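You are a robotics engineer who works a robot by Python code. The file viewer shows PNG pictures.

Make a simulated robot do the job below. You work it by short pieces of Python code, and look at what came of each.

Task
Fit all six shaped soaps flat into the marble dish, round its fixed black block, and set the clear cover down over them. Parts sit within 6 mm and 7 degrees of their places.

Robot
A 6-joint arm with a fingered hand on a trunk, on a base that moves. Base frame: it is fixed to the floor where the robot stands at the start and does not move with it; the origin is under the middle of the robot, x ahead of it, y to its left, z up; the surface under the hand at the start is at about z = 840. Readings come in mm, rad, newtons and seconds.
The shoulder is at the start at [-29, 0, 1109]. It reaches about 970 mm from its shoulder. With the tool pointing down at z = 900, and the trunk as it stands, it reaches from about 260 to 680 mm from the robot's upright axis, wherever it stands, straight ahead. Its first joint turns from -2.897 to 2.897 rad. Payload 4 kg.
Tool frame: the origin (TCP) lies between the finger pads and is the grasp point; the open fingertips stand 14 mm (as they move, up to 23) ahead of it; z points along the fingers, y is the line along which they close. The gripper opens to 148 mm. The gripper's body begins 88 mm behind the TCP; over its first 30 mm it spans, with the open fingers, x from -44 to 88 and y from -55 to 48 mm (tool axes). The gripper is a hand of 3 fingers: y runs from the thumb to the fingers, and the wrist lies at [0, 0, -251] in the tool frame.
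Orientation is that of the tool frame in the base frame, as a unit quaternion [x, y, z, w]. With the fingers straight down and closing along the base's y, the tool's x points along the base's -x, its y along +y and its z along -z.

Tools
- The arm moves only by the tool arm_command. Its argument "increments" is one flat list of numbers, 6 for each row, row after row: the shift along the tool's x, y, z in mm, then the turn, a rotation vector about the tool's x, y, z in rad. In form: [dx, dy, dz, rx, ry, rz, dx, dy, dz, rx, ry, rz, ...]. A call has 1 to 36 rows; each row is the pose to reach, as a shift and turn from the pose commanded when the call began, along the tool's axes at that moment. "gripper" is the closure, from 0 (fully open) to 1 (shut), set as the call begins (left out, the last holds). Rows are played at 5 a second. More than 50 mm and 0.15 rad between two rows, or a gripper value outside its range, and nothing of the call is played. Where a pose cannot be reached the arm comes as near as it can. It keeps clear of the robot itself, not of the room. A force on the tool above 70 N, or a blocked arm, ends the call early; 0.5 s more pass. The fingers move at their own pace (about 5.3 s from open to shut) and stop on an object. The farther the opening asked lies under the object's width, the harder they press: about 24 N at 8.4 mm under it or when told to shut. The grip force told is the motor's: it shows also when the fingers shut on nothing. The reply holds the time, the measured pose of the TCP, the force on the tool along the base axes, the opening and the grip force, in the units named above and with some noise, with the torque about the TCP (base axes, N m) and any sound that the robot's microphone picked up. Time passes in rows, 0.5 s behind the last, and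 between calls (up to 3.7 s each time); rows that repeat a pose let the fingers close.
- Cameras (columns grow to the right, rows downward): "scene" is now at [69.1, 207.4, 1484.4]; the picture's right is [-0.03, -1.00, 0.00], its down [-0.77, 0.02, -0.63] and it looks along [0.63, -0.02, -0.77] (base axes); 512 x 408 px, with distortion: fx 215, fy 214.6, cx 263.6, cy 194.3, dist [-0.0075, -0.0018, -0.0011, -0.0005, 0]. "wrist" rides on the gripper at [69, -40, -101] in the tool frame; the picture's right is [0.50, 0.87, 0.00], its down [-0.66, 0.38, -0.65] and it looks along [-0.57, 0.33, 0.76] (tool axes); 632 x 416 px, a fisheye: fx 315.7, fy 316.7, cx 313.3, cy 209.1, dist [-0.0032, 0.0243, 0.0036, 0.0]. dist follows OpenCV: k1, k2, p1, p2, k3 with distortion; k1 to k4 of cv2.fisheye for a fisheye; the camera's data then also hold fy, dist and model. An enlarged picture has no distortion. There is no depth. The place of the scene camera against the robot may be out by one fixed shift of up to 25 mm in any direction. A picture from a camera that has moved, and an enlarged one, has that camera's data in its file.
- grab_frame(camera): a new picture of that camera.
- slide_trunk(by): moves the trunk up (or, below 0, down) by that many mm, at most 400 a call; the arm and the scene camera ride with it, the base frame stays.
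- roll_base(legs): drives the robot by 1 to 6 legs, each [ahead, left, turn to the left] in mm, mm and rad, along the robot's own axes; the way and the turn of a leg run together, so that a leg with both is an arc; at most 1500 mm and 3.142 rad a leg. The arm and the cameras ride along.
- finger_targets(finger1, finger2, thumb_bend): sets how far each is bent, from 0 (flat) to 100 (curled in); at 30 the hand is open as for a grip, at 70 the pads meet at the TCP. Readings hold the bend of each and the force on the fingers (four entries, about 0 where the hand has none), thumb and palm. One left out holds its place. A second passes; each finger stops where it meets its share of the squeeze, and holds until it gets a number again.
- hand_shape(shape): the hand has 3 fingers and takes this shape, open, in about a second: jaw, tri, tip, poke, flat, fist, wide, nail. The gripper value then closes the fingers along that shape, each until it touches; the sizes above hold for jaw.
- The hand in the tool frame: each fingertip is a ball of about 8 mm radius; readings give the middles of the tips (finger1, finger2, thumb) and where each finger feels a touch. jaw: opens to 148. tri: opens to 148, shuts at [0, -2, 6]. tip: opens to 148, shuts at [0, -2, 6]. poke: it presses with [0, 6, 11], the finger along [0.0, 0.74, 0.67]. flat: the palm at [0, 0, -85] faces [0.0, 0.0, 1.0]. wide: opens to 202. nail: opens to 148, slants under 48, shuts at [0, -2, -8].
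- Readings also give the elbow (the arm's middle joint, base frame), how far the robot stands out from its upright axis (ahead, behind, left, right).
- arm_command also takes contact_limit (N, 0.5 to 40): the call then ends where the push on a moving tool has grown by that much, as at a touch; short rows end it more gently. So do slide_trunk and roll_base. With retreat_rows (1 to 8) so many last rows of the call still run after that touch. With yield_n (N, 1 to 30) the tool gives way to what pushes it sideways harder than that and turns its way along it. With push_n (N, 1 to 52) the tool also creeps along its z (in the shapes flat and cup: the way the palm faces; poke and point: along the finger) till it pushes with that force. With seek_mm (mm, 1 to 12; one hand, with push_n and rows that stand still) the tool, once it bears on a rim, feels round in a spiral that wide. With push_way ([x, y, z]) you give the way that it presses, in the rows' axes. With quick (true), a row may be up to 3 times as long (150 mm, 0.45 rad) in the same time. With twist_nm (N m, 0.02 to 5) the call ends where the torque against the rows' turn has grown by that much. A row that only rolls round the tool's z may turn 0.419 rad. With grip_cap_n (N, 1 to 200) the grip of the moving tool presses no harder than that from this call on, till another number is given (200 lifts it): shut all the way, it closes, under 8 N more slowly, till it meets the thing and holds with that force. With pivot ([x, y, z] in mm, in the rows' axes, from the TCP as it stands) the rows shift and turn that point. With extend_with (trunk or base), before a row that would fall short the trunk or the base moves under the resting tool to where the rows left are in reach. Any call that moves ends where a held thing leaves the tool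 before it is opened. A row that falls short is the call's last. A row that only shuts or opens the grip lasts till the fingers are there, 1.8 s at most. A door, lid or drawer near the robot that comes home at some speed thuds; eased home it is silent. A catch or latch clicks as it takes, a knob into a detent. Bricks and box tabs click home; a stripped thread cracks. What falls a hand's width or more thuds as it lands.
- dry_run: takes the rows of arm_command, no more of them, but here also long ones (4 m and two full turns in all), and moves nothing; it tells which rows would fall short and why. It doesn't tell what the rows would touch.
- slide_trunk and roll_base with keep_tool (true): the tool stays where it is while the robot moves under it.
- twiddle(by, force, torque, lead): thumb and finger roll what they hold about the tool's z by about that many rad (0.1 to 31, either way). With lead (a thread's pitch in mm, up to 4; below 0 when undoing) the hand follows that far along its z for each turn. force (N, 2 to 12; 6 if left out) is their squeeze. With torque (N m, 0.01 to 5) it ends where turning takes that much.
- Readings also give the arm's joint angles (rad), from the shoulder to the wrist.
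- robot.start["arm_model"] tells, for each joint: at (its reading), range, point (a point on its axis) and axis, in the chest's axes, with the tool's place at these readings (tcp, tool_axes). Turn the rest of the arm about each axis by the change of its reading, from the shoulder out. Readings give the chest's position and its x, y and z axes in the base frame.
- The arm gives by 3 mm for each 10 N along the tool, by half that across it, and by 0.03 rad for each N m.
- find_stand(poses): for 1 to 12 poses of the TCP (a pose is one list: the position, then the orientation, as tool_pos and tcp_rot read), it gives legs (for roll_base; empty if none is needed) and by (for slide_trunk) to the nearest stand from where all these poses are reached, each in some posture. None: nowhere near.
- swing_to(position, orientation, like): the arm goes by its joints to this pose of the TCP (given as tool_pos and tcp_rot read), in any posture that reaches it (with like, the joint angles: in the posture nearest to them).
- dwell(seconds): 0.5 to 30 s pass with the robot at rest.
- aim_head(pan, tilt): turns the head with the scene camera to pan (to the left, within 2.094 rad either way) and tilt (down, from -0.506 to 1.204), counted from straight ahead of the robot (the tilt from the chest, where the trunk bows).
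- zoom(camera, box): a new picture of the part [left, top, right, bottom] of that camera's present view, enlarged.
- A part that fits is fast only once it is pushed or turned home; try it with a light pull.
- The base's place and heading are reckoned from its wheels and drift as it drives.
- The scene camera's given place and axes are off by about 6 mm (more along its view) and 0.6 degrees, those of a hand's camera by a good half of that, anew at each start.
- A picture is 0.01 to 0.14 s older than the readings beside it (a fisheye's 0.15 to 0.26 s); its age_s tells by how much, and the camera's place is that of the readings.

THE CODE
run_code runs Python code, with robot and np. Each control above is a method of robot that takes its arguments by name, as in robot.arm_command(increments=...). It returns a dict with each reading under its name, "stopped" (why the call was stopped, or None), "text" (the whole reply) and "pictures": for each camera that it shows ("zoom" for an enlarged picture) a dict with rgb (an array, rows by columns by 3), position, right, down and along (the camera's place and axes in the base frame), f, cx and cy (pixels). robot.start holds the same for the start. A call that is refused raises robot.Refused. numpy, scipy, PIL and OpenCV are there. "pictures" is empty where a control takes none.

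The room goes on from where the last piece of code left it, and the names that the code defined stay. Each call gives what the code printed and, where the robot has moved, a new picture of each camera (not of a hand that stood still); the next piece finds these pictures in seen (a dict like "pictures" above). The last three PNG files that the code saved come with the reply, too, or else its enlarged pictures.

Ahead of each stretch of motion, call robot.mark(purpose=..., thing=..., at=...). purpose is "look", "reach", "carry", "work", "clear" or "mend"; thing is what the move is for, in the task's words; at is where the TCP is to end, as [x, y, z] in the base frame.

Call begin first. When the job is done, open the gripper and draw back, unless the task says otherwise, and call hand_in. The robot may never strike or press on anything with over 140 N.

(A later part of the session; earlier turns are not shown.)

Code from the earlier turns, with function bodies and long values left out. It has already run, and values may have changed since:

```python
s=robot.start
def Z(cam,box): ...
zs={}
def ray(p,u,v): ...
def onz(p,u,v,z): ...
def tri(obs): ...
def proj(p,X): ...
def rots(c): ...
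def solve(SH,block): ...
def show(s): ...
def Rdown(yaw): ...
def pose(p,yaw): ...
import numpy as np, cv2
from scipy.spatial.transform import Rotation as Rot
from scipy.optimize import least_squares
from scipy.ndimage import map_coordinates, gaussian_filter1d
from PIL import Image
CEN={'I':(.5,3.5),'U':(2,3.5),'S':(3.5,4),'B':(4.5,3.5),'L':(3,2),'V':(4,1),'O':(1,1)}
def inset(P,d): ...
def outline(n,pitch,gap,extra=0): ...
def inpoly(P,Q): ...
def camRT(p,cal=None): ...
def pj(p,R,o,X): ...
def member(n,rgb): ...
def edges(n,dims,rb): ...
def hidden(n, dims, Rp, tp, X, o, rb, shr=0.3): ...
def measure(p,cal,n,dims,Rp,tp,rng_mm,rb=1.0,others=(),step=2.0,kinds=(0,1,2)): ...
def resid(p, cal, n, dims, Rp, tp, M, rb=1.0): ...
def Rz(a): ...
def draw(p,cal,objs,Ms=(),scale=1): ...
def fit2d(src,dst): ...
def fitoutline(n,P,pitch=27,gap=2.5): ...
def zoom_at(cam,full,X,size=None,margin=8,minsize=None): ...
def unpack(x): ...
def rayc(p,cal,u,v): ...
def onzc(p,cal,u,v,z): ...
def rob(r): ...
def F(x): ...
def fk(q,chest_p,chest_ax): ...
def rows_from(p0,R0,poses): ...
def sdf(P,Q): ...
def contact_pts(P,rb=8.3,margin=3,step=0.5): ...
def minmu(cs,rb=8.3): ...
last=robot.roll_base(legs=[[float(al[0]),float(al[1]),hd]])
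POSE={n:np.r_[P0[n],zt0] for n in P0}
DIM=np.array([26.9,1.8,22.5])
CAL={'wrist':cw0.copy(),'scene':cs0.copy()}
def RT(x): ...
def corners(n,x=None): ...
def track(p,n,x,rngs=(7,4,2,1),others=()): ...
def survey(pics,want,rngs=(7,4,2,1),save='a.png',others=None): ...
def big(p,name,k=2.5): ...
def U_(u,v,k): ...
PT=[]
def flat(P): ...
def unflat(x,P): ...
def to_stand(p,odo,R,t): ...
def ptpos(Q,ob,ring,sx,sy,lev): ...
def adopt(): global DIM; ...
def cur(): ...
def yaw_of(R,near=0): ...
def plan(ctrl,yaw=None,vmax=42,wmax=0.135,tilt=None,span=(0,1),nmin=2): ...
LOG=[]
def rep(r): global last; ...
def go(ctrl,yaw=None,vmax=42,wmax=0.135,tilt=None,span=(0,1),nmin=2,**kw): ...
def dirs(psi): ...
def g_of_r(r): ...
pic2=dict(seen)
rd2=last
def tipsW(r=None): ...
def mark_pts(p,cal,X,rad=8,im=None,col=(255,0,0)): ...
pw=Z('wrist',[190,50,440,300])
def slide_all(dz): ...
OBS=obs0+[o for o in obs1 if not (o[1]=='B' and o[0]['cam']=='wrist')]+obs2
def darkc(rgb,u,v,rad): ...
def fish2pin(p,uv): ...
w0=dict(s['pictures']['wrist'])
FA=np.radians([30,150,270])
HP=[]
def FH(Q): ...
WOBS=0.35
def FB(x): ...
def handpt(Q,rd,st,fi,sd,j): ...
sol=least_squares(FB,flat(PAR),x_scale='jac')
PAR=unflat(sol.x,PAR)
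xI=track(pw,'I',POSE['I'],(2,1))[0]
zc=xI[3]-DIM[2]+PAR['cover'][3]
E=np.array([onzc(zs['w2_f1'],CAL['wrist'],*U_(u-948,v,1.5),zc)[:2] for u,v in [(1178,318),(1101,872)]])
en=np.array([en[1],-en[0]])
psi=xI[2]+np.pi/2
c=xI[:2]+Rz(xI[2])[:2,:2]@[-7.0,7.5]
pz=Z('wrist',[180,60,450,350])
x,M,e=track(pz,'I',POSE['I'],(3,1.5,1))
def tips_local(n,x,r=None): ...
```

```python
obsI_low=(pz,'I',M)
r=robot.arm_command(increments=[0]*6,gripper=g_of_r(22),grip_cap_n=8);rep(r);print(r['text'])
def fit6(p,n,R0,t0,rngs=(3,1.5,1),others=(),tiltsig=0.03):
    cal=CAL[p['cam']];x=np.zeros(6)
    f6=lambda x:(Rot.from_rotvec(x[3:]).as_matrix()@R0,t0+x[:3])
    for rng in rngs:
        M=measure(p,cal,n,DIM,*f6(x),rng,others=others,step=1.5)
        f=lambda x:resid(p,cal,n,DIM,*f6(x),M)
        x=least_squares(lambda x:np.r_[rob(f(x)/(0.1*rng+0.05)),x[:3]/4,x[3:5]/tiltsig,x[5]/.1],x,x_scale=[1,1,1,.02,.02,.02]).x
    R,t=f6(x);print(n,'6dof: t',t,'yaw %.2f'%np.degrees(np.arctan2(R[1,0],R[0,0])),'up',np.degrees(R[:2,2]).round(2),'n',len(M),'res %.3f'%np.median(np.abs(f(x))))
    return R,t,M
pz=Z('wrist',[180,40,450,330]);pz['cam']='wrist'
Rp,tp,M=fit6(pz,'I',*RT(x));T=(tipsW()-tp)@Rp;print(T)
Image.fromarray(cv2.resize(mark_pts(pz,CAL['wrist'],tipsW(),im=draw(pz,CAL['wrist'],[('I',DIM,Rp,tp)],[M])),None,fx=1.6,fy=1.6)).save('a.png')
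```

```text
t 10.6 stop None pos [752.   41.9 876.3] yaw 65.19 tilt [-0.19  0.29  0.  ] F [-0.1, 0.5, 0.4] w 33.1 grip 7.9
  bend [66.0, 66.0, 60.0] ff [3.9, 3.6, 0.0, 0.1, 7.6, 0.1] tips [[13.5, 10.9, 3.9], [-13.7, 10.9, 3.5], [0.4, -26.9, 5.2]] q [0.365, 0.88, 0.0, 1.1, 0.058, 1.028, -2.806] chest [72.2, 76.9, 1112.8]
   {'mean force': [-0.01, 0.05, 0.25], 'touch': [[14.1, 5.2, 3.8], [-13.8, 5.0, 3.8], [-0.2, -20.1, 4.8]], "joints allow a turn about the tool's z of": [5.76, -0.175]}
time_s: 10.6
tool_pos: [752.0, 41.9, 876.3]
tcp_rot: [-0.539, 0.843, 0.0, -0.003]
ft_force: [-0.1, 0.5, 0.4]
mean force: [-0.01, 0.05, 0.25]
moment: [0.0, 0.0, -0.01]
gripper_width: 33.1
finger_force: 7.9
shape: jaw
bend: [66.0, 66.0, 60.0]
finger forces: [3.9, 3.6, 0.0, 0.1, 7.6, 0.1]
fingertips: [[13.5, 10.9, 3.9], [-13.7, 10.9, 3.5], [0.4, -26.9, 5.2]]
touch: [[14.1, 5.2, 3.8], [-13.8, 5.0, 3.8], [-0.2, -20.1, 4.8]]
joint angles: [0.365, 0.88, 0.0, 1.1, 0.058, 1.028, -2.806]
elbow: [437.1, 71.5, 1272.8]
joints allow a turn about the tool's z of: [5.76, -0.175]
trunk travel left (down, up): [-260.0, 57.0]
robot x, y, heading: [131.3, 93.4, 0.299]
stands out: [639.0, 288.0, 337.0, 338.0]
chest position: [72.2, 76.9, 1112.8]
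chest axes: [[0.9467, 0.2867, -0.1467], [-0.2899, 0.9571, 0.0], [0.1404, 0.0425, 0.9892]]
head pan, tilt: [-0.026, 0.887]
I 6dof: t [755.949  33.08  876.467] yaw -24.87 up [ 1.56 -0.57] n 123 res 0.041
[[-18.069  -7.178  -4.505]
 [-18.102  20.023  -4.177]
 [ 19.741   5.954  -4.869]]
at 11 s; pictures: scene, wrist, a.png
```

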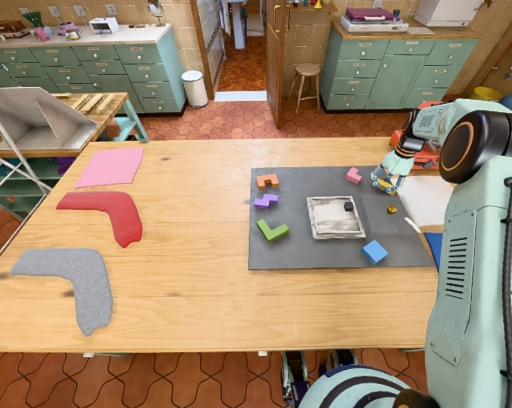

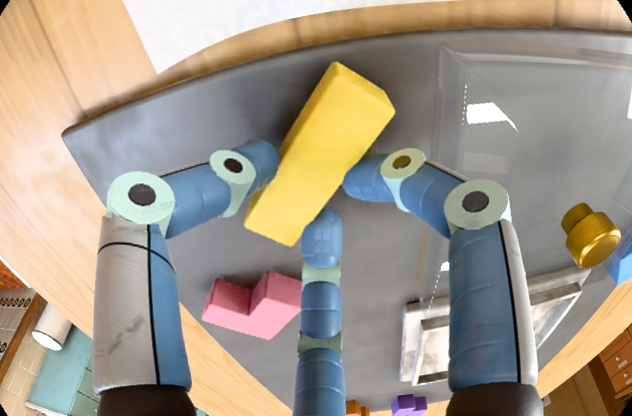

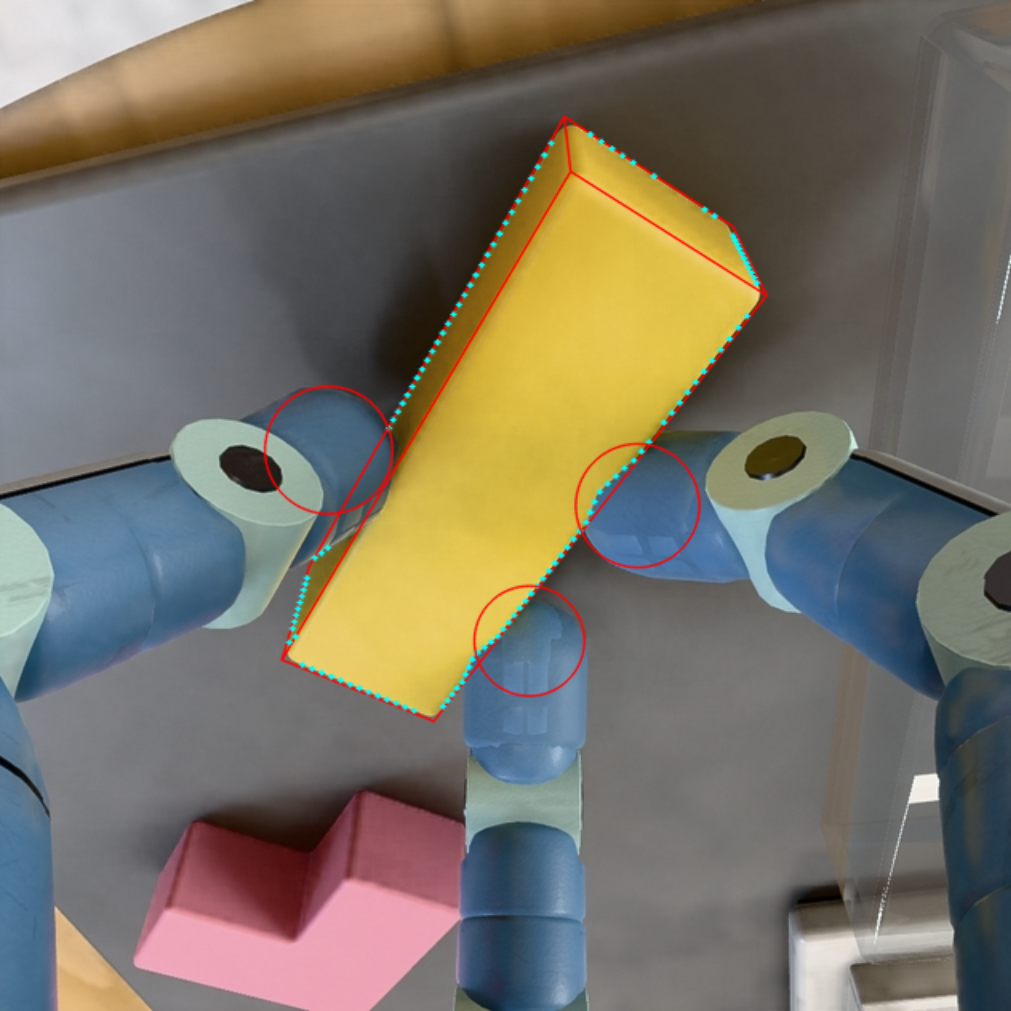

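```python
def Tm(R,t):
    T=np.eye(4);T[:3,:3]=R.as_matrix() if isinstance(R,Rot) else R;T[:3,3]=t;return T
def Ttool(): p,R=cur();return Tm(R,p)
def dishT(d=None):
    d=DISH if d is None else d;return Tm(Rz(d[2]),[d[0],d[1],d[3]])
DISH=PAR['dish'].copy();DISH[2]=-1.282
def slot(n,off=(0,0),dz=0,dyaw=0,TD=None):
    TD=dishT() if TD is None else TD
    return TD@Tm(Rz(dyaw),[(CEN[n][0]-2.5)*DIM[0]+off[0],(CEN[n][1]-2.5)*DIM[0]+off[1],DIM[2]+dz])
def tool_for(Tp,near,level=1.0):
    T=Tp@np.linalg.inv(HOLD);R=Rot.from_matrix(T[:3,:3]);y=yaw_of(R,near);tl=(R*Rdown(y).inv()).as_rotvec()*level
    R2=Rot.from_rotvec(tl)*Rdown(y);mid=np.array([0,0,-DIM[2],1])
    return (Tp@mid)[:3]-R2.apply((HOLD@mid)[:3]),y,tl
HOLD=np.linalg.inv(Ttool())@Tm(Rp,tp)
pt,yt,tl=tool_for(slot('I',dz=15),0.3,level=0);print(pt,np.degrees(yt))
pc,_=cur()
robot.mark(purpose='carry',thing='yellow bar soap',at=(pt-[0,0,14]).tolist())
r=go([pc+[0,0,55],[*pt[:2],940],pt],yt,vmax=30,span=(0.12,0.92))
```

```text
[592.954 269.01  901.338] 16.597942999618148
t 14.0 stop None pos [591.2 269.  900.1] yaw 16.55 tilt [-0.08 -0.24 -0.  ] F [-0.1, 1.0, 0.4] w 31.8 grip 7.7
  bend [66.0, 66.0, 60.0] ff [3.5, 3.7, 0.0, 0.0, 7.3, 0.0] tips [[13.2, 10.2, 2.9], [-13.1, 9.7, 4.2], [0.2, -26.0, 6.0]] q [-0.065, 0.52, 0.0, 1.731, -0.017, 0.74, -1.491] chest [72.2, 76.9, 1112.8]
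   {'touch': [[12.1, 3.3, 3.7], [-13.8, 4.1, 3.6], [0.6, -21.6, 5.4]], "joints allow a turn about the tool's z of": [4.363, -1.396]}
  rows 15 aim [592.954 269.01  901.338] 16.60
at 14 s; pictures: scene, wrist
```

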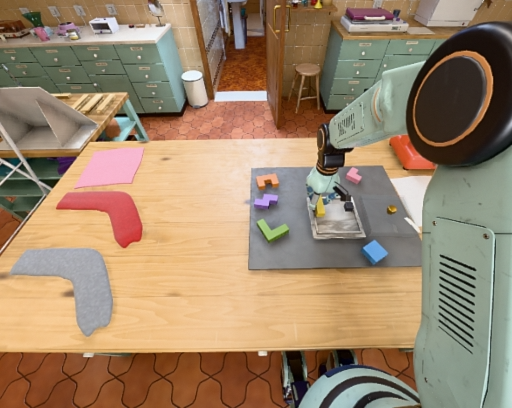

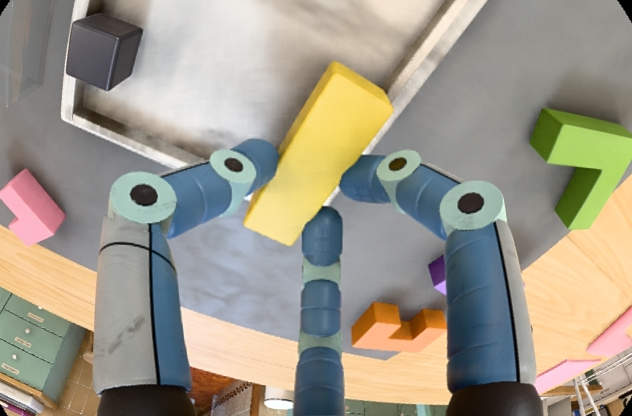

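```python
def ZW(box):
    p=Z('wrist',box);p['cam']='wrist';return p
def ZS(box):
    p=Z('scene',box);p['cam']='scene';return p
def dish_lines(d):
    L=[]
    for k in range(4):
        R=Rz(k*np.pi/2) # side k: 0 right(+X),1 far,2 left,3 near
        for nm,a,z in [('it',d[5],d[4]),('if',d[5],0),('ot',d[6],d[4]),('of',d[6],0),('bt',d[7],0)]:
            L.append((k,nm,R@[a,-a,z],R@[a,a,z]))
    return L
def draw_dish(p,im,d,TD=None,scale=1,col=(255,0,255)):
    TD=dishT(d) if TD is None else TD;R,o=camRT(p,CAL[p['cam']])
    for k,nm,A,B in dish_lines(d):
        X=(A+np.linspace(0,1,34)[:,None]*(B-A))@TD[:3,:3].T+TD[:3,3];uv,dp=pj(p,R,o,X)
        for a,b in zip(uv,dp):
            if b>10 and np.abs(a).max()<3000: cv2.circle(im,tuple(np.round(((a+.5)*scale-.5)*16).astype(int).tolist()),24,{'it':(255,0,0),'if':(0,0,255),'ot':(0,160,0),'of':(0,200,255),'bt':(255,0,255)}[nm],-1,cv2.LINE_AA,4)
    return im
def held(n,box=[150,20,480,350],others=()):
    global HOLD
    p=ZW(box);T=Ttool()@HOLD;R,t,M=fit6(p,n,T[:3,:3],T[:3,3],others=others);HOLD=np.linalg.inv(Ttool())@Tm(R,t);return p,R,t,M
pic3=dict(seen)
pz,Rp,tp,M=held('I')
pa=ZW([40,0,280,200]);pb=ZW([330,0,520,170]);sa=ZS([298,184,374,244])
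for p,nm in [(pa,'a'),(pb,'b'),(sa,'c')]:
    k=2 if p['cam']=='wrist' else 3
    Image.fromarray(draw_dish(p,draw(p,CAL[p['cam']],[('I',DIM,Rp,tp),('B',DIM,*RT(POSE['B']))],scale=k),DISH,scale=k)).save(nm+'.png')
obs3=survey(pic3,{'wrist':'BVUL'},save=None)
```

```text
I 6dof: t [588.18  259.441 900.975] yaw -73.30 up [ 0.51 -2.9 ] n 128 res 0.044
wrist B [-1.764  0.892  0.687  0.332] 32 0.066
wrist V [-1.516  0.368 -0.036 -0.273] 143 0.048
wrist U [-1.714  0.683  0.121 -0.609] 75 0.015
wrist L [-2.538  1.09  -0.099  0.085] 97 0.039
at 14 s; pictures: a.png, b.png, c.png
```

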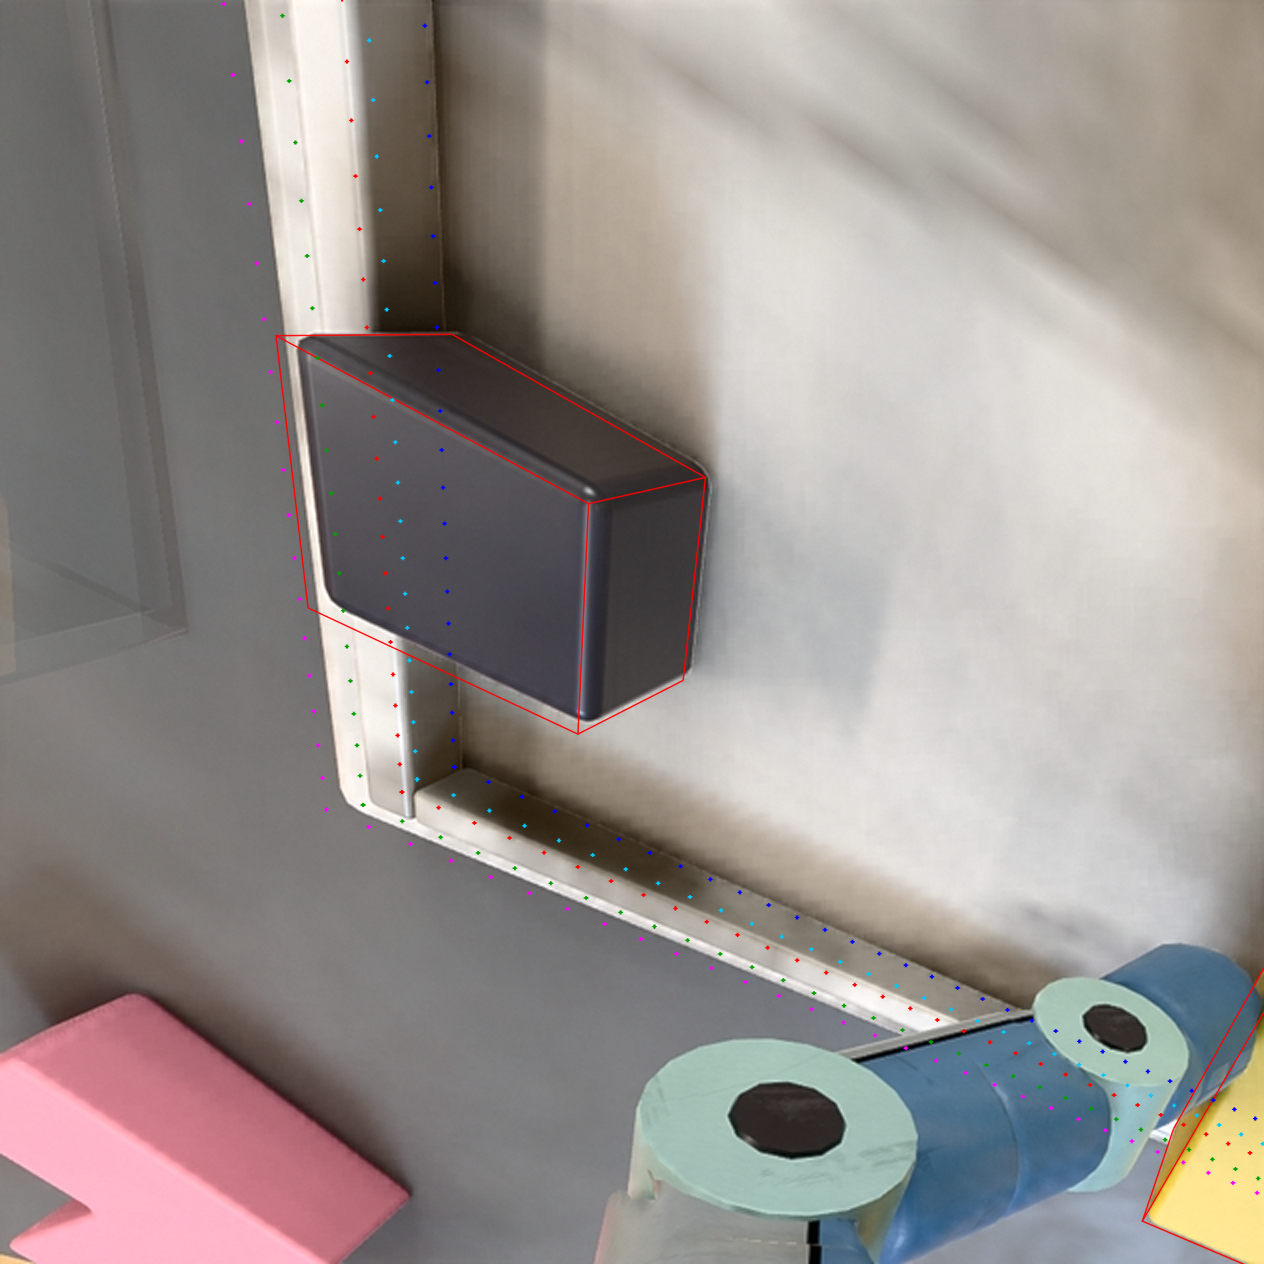

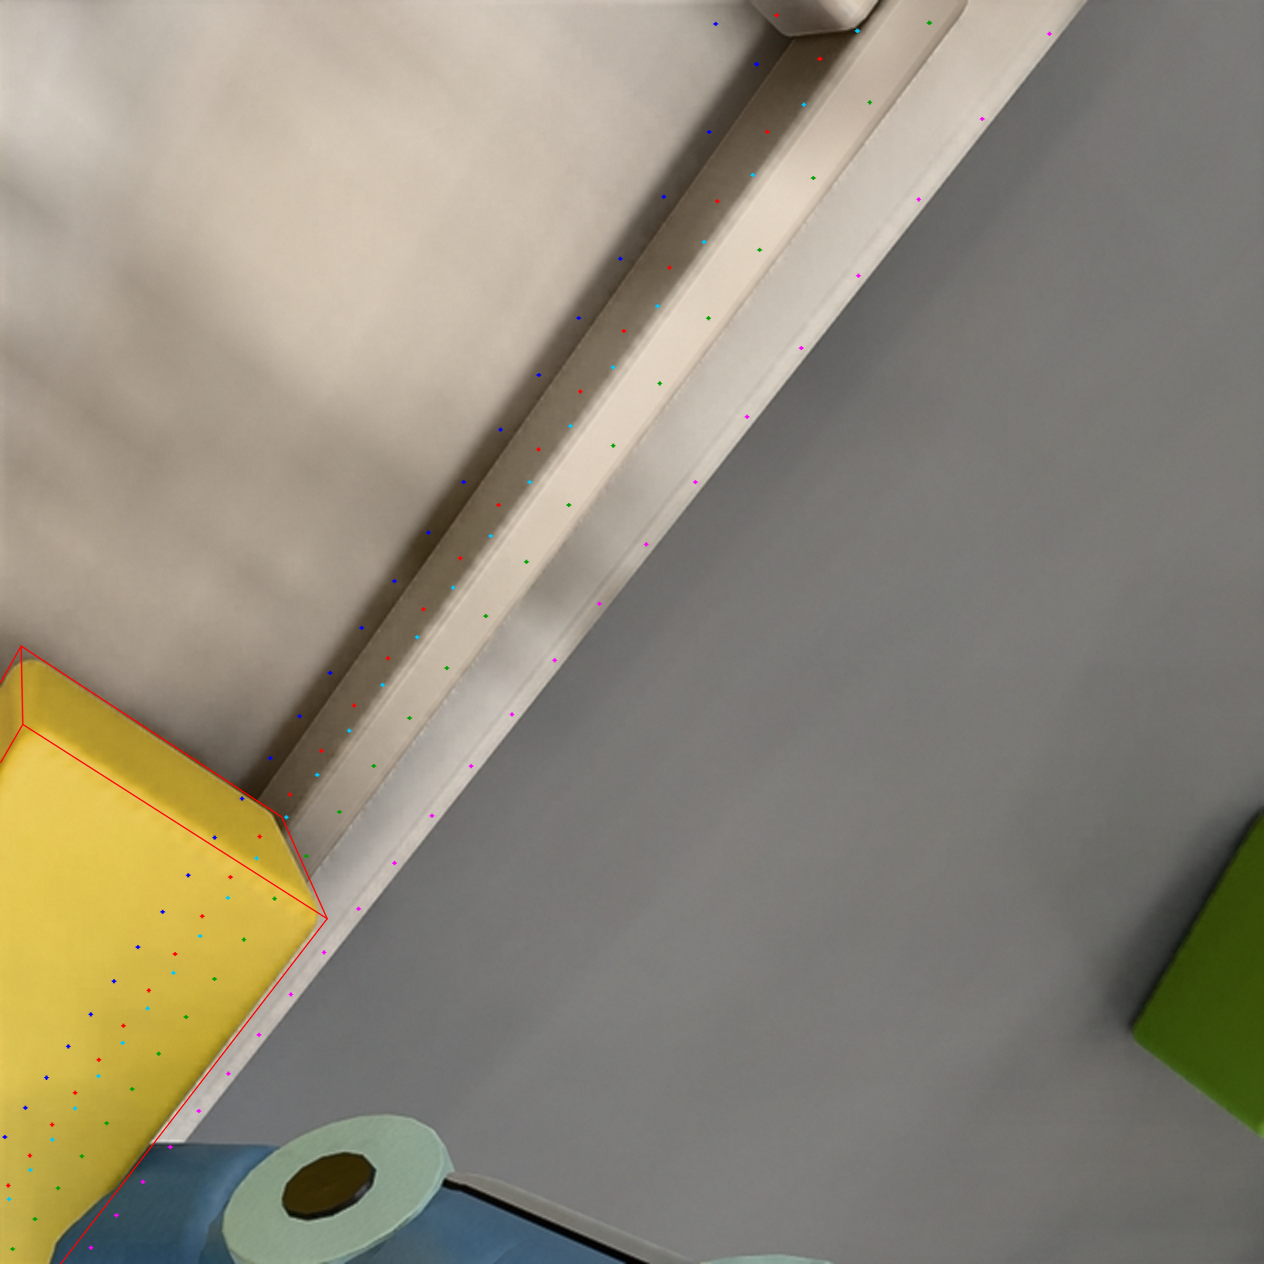

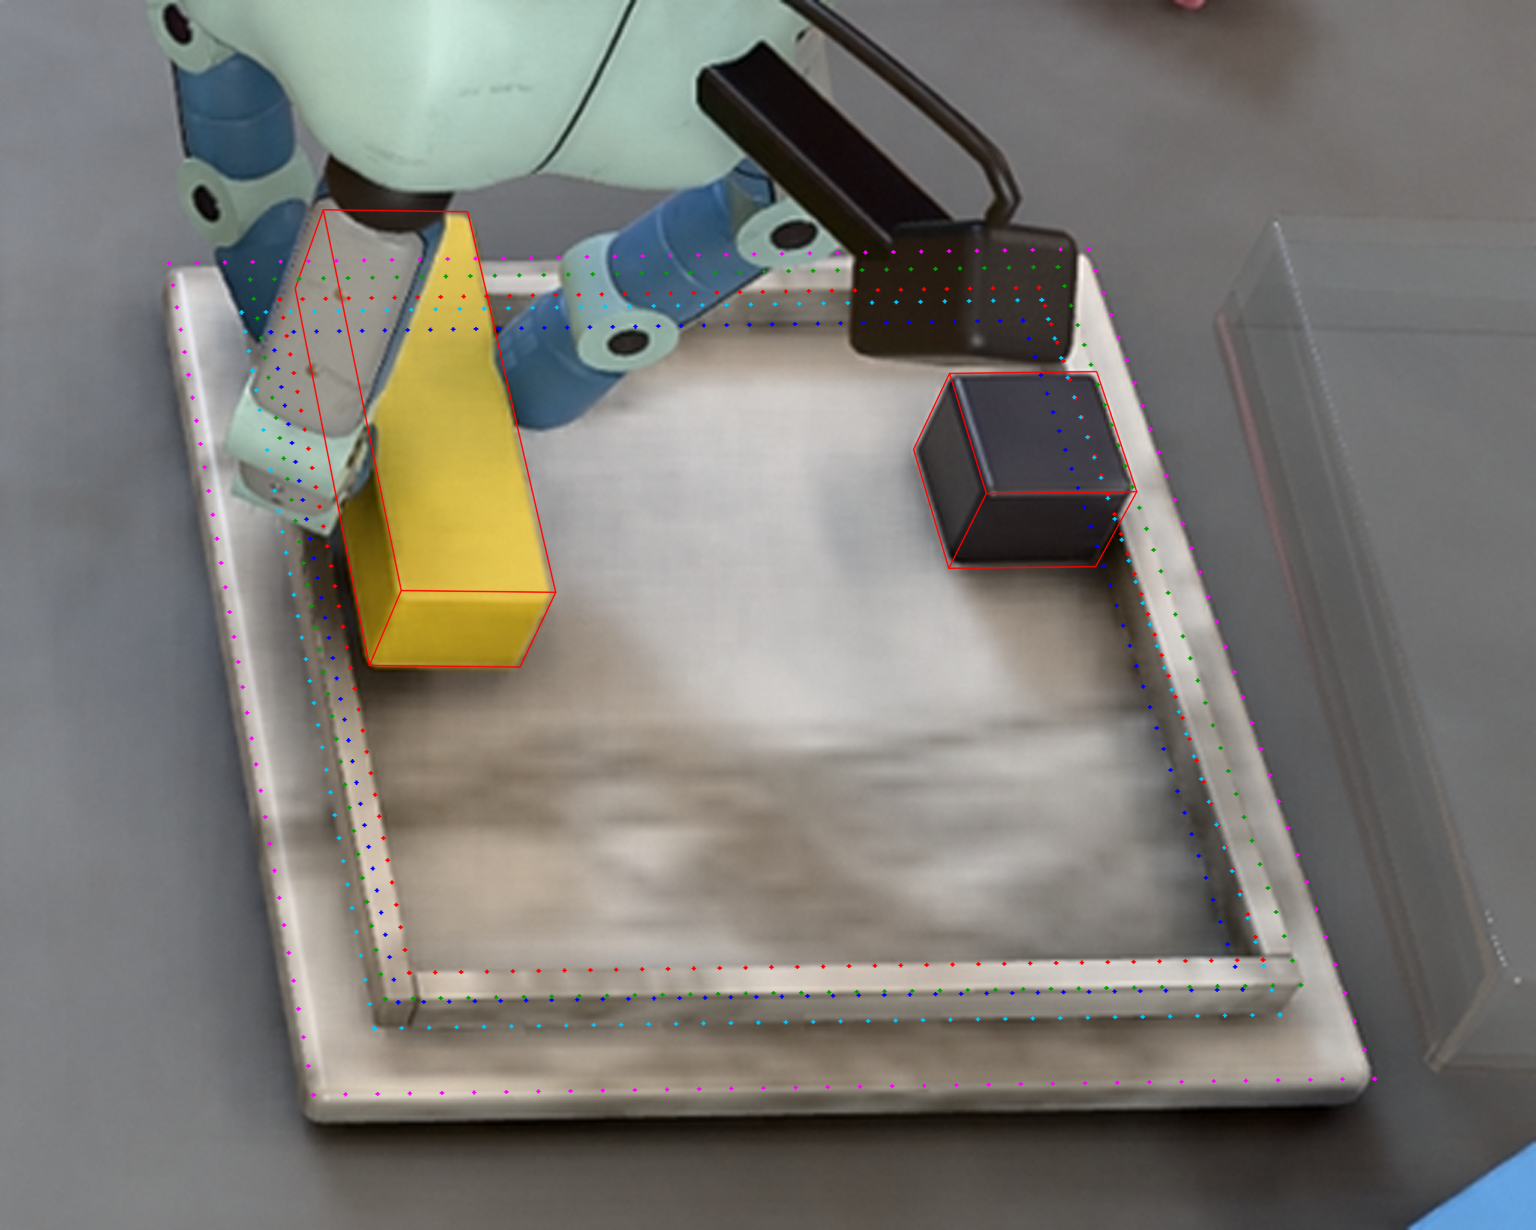

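```python
DG=dict(a=65.7,ait=66.0,zw=9.2,c=81.0,b=70.1)
def dline(k,nm,G):
    R=Rz(k*np.pi/2);a,z,rb={'it':(G['ait'],G['zw'],0),'if':(G['a'],0,0),'bt':(G['c']-2,-2,2)}[nm]
    return R@[a,-a,z],R@[a,a,z],rb
def dish_meas(p,TD,G,rng,kinds,occ=()):
    R,o=camRT(p,CAL[p['cam']]);ol=(o-TD[:3,3])@TD[:3,:3];out=[]
    if 'gray' not in p:
        p['gray']=cv2.GaussianBlur(cv2.cvtColor(p['rgb'],cv2.COLOR_RGB2GRAY).astype(np.float32),(0,0),0.7)
        rgb=cv2.GaussianBlur(p['rgb'],(0,0),1).astype(int)
        p['bad']=cv2.dilate(((rgb[...,2]-rgb[...,0]>28)|(rgb[...,1]-rgb[...,0]>12)|(rgb.max(2)-rgb.min(2)>70)).astype(np.uint8),np.ones((3,3),np.uint8))
    H,W=p['gray'].shape
    for k in range(4):
        no=Rz(k*np.pi/2)@[1,0,0]
        for nm in kinds:
            A,B,rb=dline(k,nm,G)
            if ol@no>A@no-8: continue
            L=np.linalg.norm(B-A);e=(B-A)/L;nn=np.cross(e,ol-A);nn/=np.linalg.norm(nn);sg=1 if nn@(no+[0,0,1])>0 else -1;nn=nn*sg
            for t0 in np.arange(4,L-10,6):
                ts=t0+np.arange(0,6,0.4);offs=np.arange(-rng-0.6,rng+0.61,0.05)
                X=(A+ts[:,None,None]*e+(offs[None,:,None]+rb)*nn)@TD[:3,:3].T+TD[:3,3]
                uv,dp=pj(p,R,o,X.reshape(-1,3))
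                if dp.min()<20 or uv.min()<1 or uv[:,0].max()>W-2 or uv[:,1].max()>H-2: continue
                if p['bad'][np.round(uv[:,1]).astype(int),np.round(uv[:,0]).astype(int)].mean()>0.02: continue
                Xc=X[[0,0,-1,-1],[0,-1,0,-1]]
                if any(hidden(n2,DIM,R2,t2,Xc,o,1,-1).any() for n2,R2,t2 in occ): continue
                pr=map_coordinates(p['gray'],[uv[:,1],uv[:,0]],order=1).reshape(len(ts),-1).mean(0)
                g_=gaussian_filter1d(np.gradient(pr),1.5)/0.05
                g_={'it':g_,'bt':-g_,'if':np.abs(g_-gaussian_filter1d(g_,14))}[nm]
                j=12+int(g_[12:-12].argmax())
                if g_[j]<(8 if nm=='if' else 15) or j in (12,len(g_)-13): continue
                q,_=pj(p,R,o,X[:,j].mean(0));out.append((p,k,nm,sg,q[0]))
    return out
def dish_res(ms,TD,G):
    r=[];cache={}
    for p,k,nm,sg,q in ms:
        if id(p) not in cache: cache[id(p)]=camRT(p,CAL[p['cam']])
        if (k,nm) not in cache: cache[k,nm]=dline(k,nm,G)
        R,o=cache[id(p)];ol=(o-TD[:3,3])@TD[:3,:3];A,B,rb=cache[k,nm]
        d=(R@[(q[0]-p['cx'])/p['f'],(q[1]-p['cy'])/p['f'],1])@TD[:3,:3]
        nn=np.cross(B-A,-d);nn*=sg/np.linalg.norm(nn);r.append((ol-A)@nn-rb)
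    return np.array(r)
def pert(T,x): return Tm(Rot.from_rotvec(x[3:6]).as_matrix()@T[:3,:3],T[:3,3]+x[:3])
def fit_dish(pics,TD0,occ=(),free=(),stages=((3,('it','bt')),(1.5,('it','bt')),(0.8,('it','bt','if')))):
    x=np.r_[np.zeros(6),[DG[k] for k in free]];x0=x.copy()
    Gx=lambda x:{**DG,**dict(zip(free,x[6:]))}
    for rng,kinds in stages:
        ms=sum([dish_meas(p,pert(TD0,x),Gx(x),rng,kinds,occ) for p in pics],[])
        f=lambda x:dish_res(ms,pert(TD0,x),Gx(x))
        x=least_squares(lambda x:np.r_[rob(f(x)/(0.1*rng+.05)),x[:2]/3,x[2]/0.7,x[3:5]/0.003,x[5]/0.01,(x[6:]-x0[6:])/0.3],x,x_scale=np.r_[1,1,1,.01,.01,.01,np.ones(len(free))]).x
    r=f(x);print('dish d',x[:3],np.degrees(x[3:6]),dict(zip(free,x[6:].round(2))),'n',len(ms))
    print('  ',{f'{k}{nm}':(len(v),round(float(np.median(v)),2),round(float(np.std(v)),2)) for k in range(4) for nm in('it','if','bt') for v in [[ri for ri,m in zip(r,ms) if m[1]==k and m[2]==nm]] if v})
    return pert(TD0,x),Gx(x),ms
TD0=dishT();TD0[:2,3]+=[-1.7,0.8]
TD,G_,ms=fit_dish([pa,pb],TD0,occ=[('I',Rp,tp),('B',*RT(POSE['B']))],free=('a','ait','zw','c'))
def show_ms(pics,ms,name='a.png',extra=()):
    ims=[]
    for p in pics:
        im=draw(p,CAL[p['cam']],list(extra))
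        for m in ms:
            if m[0] is p: cv2.circle(im,tuple(np.round(m[4]*16).astype(int).tolist()),24,{'it':(255,0,0),'if':(0,0,255),'bt':(255,0,255)}[m[2]],-1,cv2.LINE_AA,4)
        ims.append(im)
    Image.fromarray(np.hstack(ims)).save(name)
show_ms([pa,pb],ms)
def rel(n,T,TD):
    E=np.linalg.inv(slot(n,TD=TD))@T;b=(E@[0,0,-DIM[2],1])[:3]+[0,0,DIM[2]]
    print(n,'vs slot: bottom',b.round(2),'top',E[:3,3].round(2),'rot deg',np.degrees(Rot.from_matrix(E[:3,:3]).as_rotvec()).round(2));return E
rel('I',Tm(Rp,tp),TD)
xb,M,e=track(pa,'B',POSE['B']);rel('B',Tm(*RT(xb)),TD)
```

```text
dish d [-0.044 -0.275  0.563] [0.098 0.199 0.202] {'a': np.float64(65.7), 'ait': np.float64(65.71), 'zw': np.float64(9.02), 'c': np.float64(81.4)} n 74
   {'0it': (4, 0.22, 0.26), '0if': (3, -0.03, 0.0), '0bt': (6, -0.02, 0.03), '1it': (11, -0.05, 0.08), '1if': (12, 0.08, 0.05), '1bt': (12, -0.05, 0.05), '2it': (7, -0.02, 0.08), '2if': (8, -0.06, 0.02), '2bt': (11, 0.05, 0.02)}
I vs slot: bottom [ 1.03  0.77 13.88] top [ 2.08  0.58 13.85] rot deg [ 0.5   2.77 -0.06]
B vs slot: bottom [-1.23 -1.11  1.44] top [-1.29 -1.17  1.44] rot deg [ 0.16 -0.15 -0.18]
at 14 s; pictures: a.png
```

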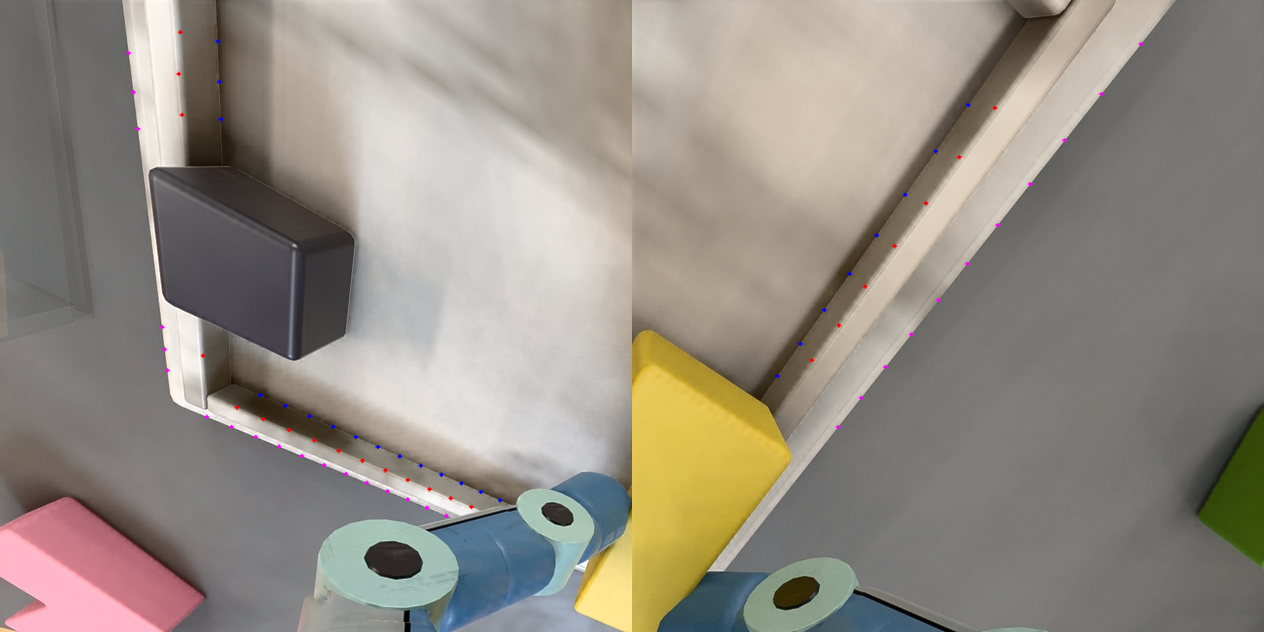

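```python
DG.update(G_)
pt,yt,tl=tool_for(slot('I',off=(-0.2,0.3),dz=0.2,TD=TD),0.3,level=1);print(pt,np.degrees(yt),np.degrees(tl))
r=go([pt+[0,0,11.5],pt+[0,0,9],pt],yt,vmax=2.5,tilt=tl,span=(0,0.4),contact_limit=2.5)
def look(n,placed='',save=True):
    global TD,pa,pb,pz
    oth=[(m,DIM,*RT(POSE[m])) for m in 'B'+placed]
    pz,Rp,tp,M=held(n,others=oth)
    pa=ZW([30,0,290,220]);pb=ZW([330,0,590,220])
    TD,_,ms=fit_dish([pa,pb,pz],TD,occ=[(n,Rp,tp)]+[(m,*RT(POSE[m])) for m in 'B'+placed],stages=((2,('it','bt')),(0.8,('it','bt','if'))))
    E=rel(n,Tm(Rp,tp),TD)
    if save: show_ms([pa,pz,pb],ms,extra=[(n,DIM,Rp,tp)])
    return E
E=look('I');big(ZS([298,184,374,244]),'b.png',2)
```

```text
[590.221 271.073 886.004] 16.624051679889718 [-2.88  -0.561 -0.   ]
t 16.2 stop stopped in row 8: the force on the tool changed by as much as was asked; the commanded pose now lies on the row's line, as far along as the tool got pos [590.3 271.3 886.9] yaw 16.68 tilt [-2.59 -0.5  -0.  ] F [-0.9, 1.2, 1.0] w 31.7 grip 7.9
  bend [66.0, 66.0, 60.0] ff [4.1, 3.9, 0.0, 0.0, 7.5, 0.0] tips [[13.2, 10.2, 2.9], [-13.1, 9.7, 4.2], [0.2, -26.0, 6.0]] q [-0.091, 0.55, 0.0, 1.723, -0.086, 0.733, -1.414] chest [72.2, 76.8, 1112.8]
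   {'touch': [[12.7, 5.2, 5.0], [-13.4, 4.9, 4.0], [-0.3, -22.1, 6.1]], "joints allow a turn about the tool's z of": [4.363, -1.571], 'stopped in row 8': "the force on the tool changed by as much as was asked; the commanded pose now lies on the row's line, as far along as the tool got"}
  rows 8 aim [590.221 271.073 886.004] 16.62
I 6dof: t [586.135 261.899 889.25 ] yaw -73.18 up [ 0.52 -0.03] n 121 res 0.031
dish d [-0.149  0.039  1.132] [ 0.088  0.086 -0.066] {} n 109
   {'0it': (4, 0.31, 0.26), '0if': (3, 0.03, 0.02), '0bt': (5, -0.09, 0.06), '1it': (13, -0.08, 0.1), '1if': (15, 0.06, 0.09), '1bt': (9, -0.08, 0.06), '2it': (13, 0.05, 0.02), '2if': (13, -0.1, 0.03), '2bt': (25, 0.01, 0.02), '3it': (3, 0.18, 0.0), '3if': (4, -0.12, 0.0), '3bt': (2, -0.01, 0.0)}
I vs slot: bottom [-0.79 -0.69  0.91] top [-0.82 -0.58  0.91] rot deg [-0.27 -0.08  0.14]
at 16 s; pictures: scene, wrist, a.png, b.png
```

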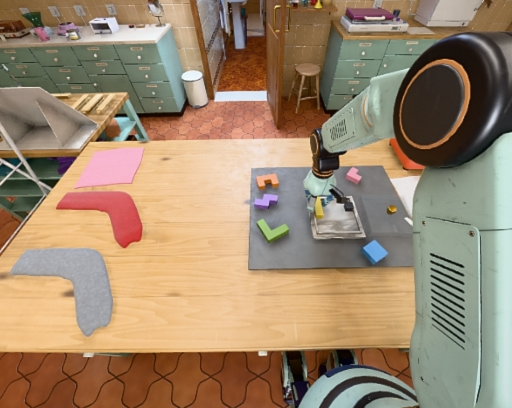

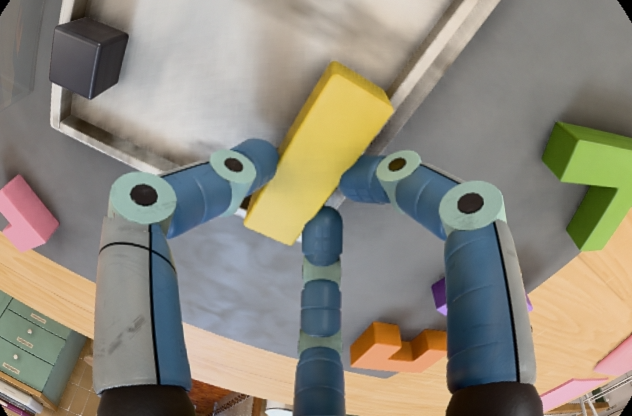

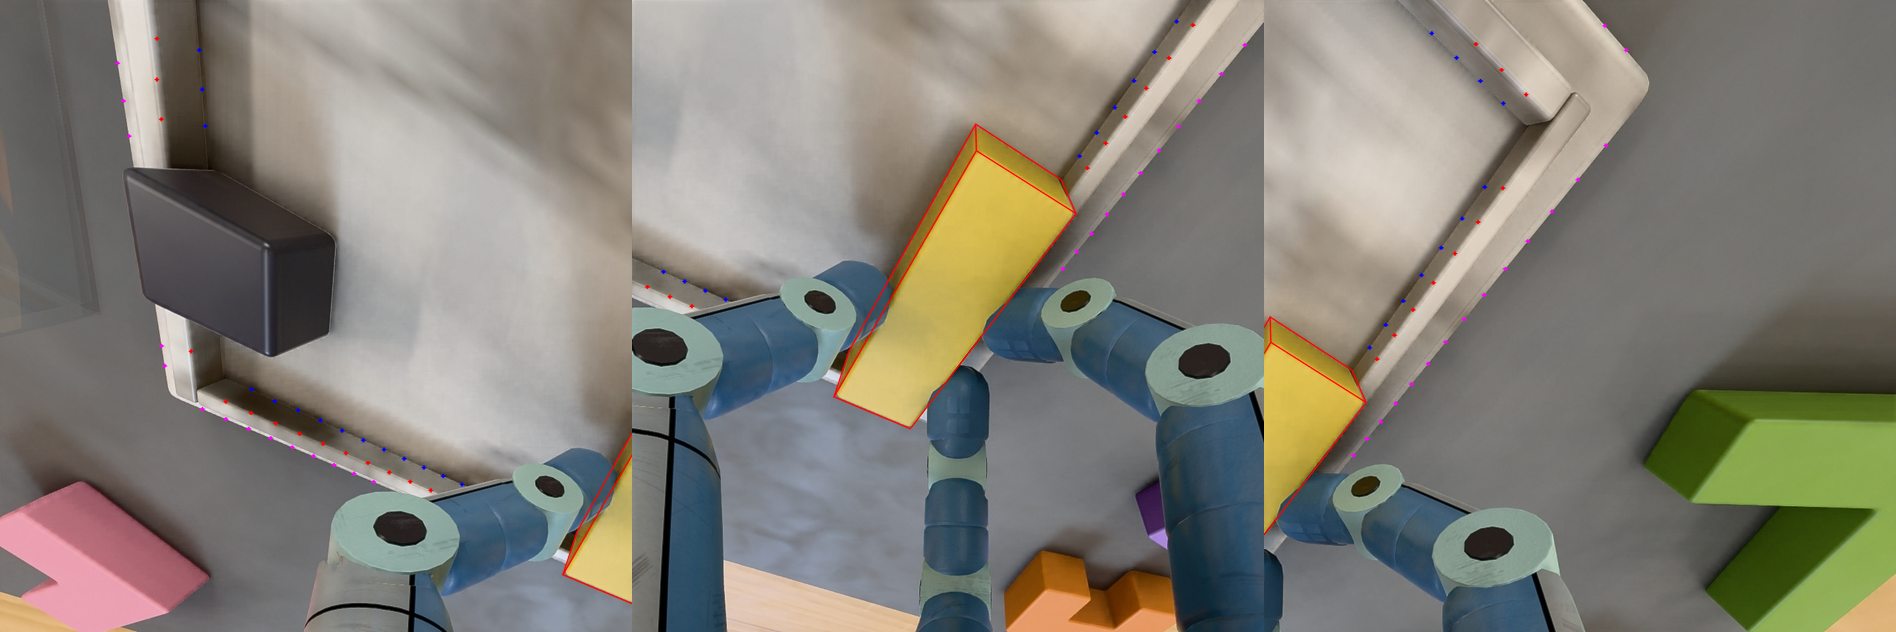

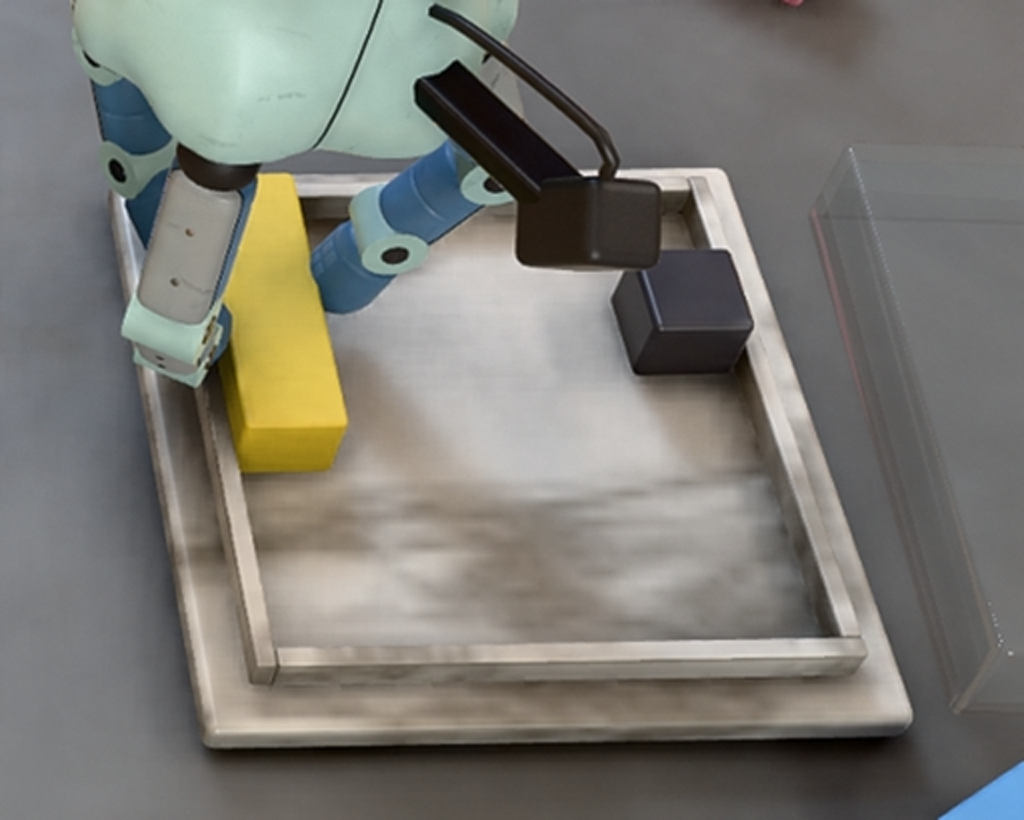

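```python
def camT(p): return Tm(*camRT(p))
for rd,p in [(s,s['pictures']['wrist']),(rd2,rd2['pictures']['wrist']),(last,last['pictures']['wrist']),(last,pz)]:
    X=np.linalg.inv(Tm(Rot.from_quat(rd['tcp_rot']),rd['tool_pos']))@camT(p);print(X[:3,3],Rot.from_matrix(X[:3,:3]).as_rotvec())
print(last['pictures']['wrist']['position'],pz['position'])
def nudge(dw,rv=(0,0,0),n=2,hold=0,**kw):
    _,R=cur();d=R.inv().apply(dw);w_=R.inv().apply(rv)
    rows=[float(v) for k in list(range(1,n+1))+[n]*hold for v in np.r_[d,w_]*k/n]
    r=robot.arm_command(increments=rows,**kw);rep(r);return r
r=nudge(TD[:3,:3]@[0,1.2,0],hold=1,grip_cap_n=2)
E=look('I')
print(last['pictures']['wrist']['position'],pz['position'])
```

```text
Traceback (most recent call last):
  File "code27", line 3, in <module>
    for rd,p in [(s,s['pictures']['wrist']),(rd2,rd2['pictures']['wrist']),(last,last['pictures']['wrist']),(last,pz)]:
                                                 ~~~~~~~~~~~~~~~^^^^^^^^^
KeyError: 'wrist'
at 16 s; pictures: none, as the robot has not moved
```

```python
for rd,p in [(s,s['pictures']['wrist']),(rd2,pw),(LOG[-2],pic3['wrist']),(last,pz)]:
    X=np.linalg.inv(Tm(Rot.from_quat(rd['tcp_rot']),rd['tool_pos']))@camT(p);print(X[:3,3],Rot.from_matrix(X[:3,:3]).as_rotvec())
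def nudge(dw,rv=(0,0,0),n=2,hold=0,**kw):
    _,R=cur();d=R.inv().apply(dw);w_=R.inv().apply(rv)
    rows=[float(v) for k in list(range(1,n+1))+[n]*hold for v in np.r_[d,w_]*k/n]
    r=robot.arm_command(increments=rows,**kw);rep(r);return r
r=nudge(TD[:3,:3]@[0,1.2,0],hold=1,grip_cap_n=2)
```

```text
[ 67.9   -40.401 -99.581] [-0.646 -0.373  1.001]
[ 69.805 -40.817 -98.191] [-0.647 -0.372  1.   ]
[ 67.615 -40.14  -99.447] [-0.646 -0.371  0.998]
[  68.721  -39.737 -100.464] [-0.647 -0.371  1.002]
t 17.0 stop None pos [591.5 272.  887.8] yaw 16.68 tilt [-2.59 -0.5  -0.  ] F [-0.2, -0.5, 1.2] w 33.6 grip 2.4
  bend [65.0, 65.0, 59.0] ff [2.3, 2.4, 0.0, 0.0, 3.1, 0.0] tips [[15.4, 11.0, 4.2], [-15.9, 10.5, 4.0], [-0.6, -26.8, 7.2]] q [-0.089, 0.55, 0.0, 1.719, -0.086, 0.737, -1.415] chest [72.1, 76.8, 1112.8]
   {'touch': [[14.1, 6.4, 6.8], [-13.7, 5.6, 6.9], [0.3, -20.5, 5.2]], "joints allow a turn about the tool's z of": [4.363, -1.571]}
at 17 s; pictures: scene, wrist
```

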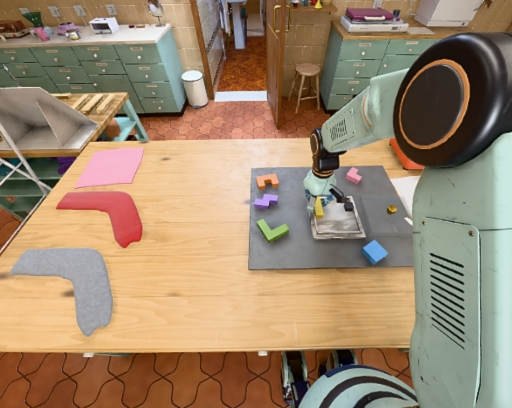

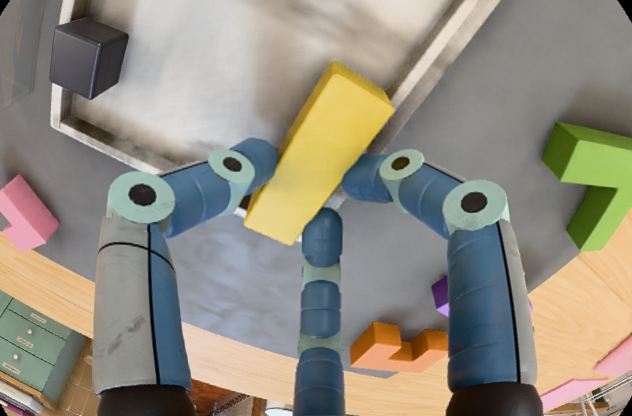

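```python
E=look('I')
print(seen['wrist']['position'],pz['position'],pa['position'],last['pictures'].keys())
print(pic2['wrist']['position'],pw['position'],pic3['wrist']['position'],obs3[0][0]['position'])
for rd,p in [(last,pz),(LOG[1],obsI_low[0])]:
    X=np.linalg.inv(Tm(Rot.from_quat(rd['tcp_rot']),rd['tool_pos']))@camT(p);print(X[:3,3],Rot.from_matrix(X[:3,:3]).as_rotvec())
for rd in LOG: print(np.array(rd['tool_pos'])-fk(rd['joint angles'],np.array(rd['chest position']),rd['chest axes'])[0])
```

```text
I 6dof: t [586.771 261.663 891.091] yaw -73.28 up [0.45 0.11] n 123 res 0.028
dish d [ 0.737 -0.191  1.817] [-0.013 -0.033 -0.037] {} n 108
   {'0it': (4, 0.31, 0.27), '0if': (3, -0.0, 0.02), '0bt': (6, -0.04, 0.06), '1it': (13, -0.09, 0.1), '1if': (13, 0.1, 0.1), '1bt': (9, -0.06, 0.06), '2it': (13, 0.04, 0.02), '2if': (13, -0.07, 0.02), '2bt': (25, 0.01, 0.02), '3it': (3, 0.2, 0.02), '3if': (4, -0.1, 0.02), '3bt': (2, -0.02, 0.0)}
I vs slot: bottom [-0.74 -0.82  0.94] top [-0.82 -0.72  0.94] rot deg [-0.27 -0.22  0.08]
[535.6 217.9 991.2] [535.6 217.9 991.2] [535.6 217.9 991.2] dict_keys([])
[ 769.7  -47.4 1016.4] [ 769.7  -47.4 1016.4] [537.4 211.4 999.4] [537.4 211.4 999.4]
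[  69.558  -40.467 -101.328] [-0.646 -0.372  1.002]
[ 68.471 -39.48  -98.283] [-0.645 -0.374  0.999]
[0.839 0.794 2.555]
[0.182 0.133 1.454]
[0.182 0.133 1.554]
[-0.713  0.43   0.392]
[-0.383  0.107  0.459]
[-0.379  1.621  0.279]
at 17 s; pictures: a.png
```

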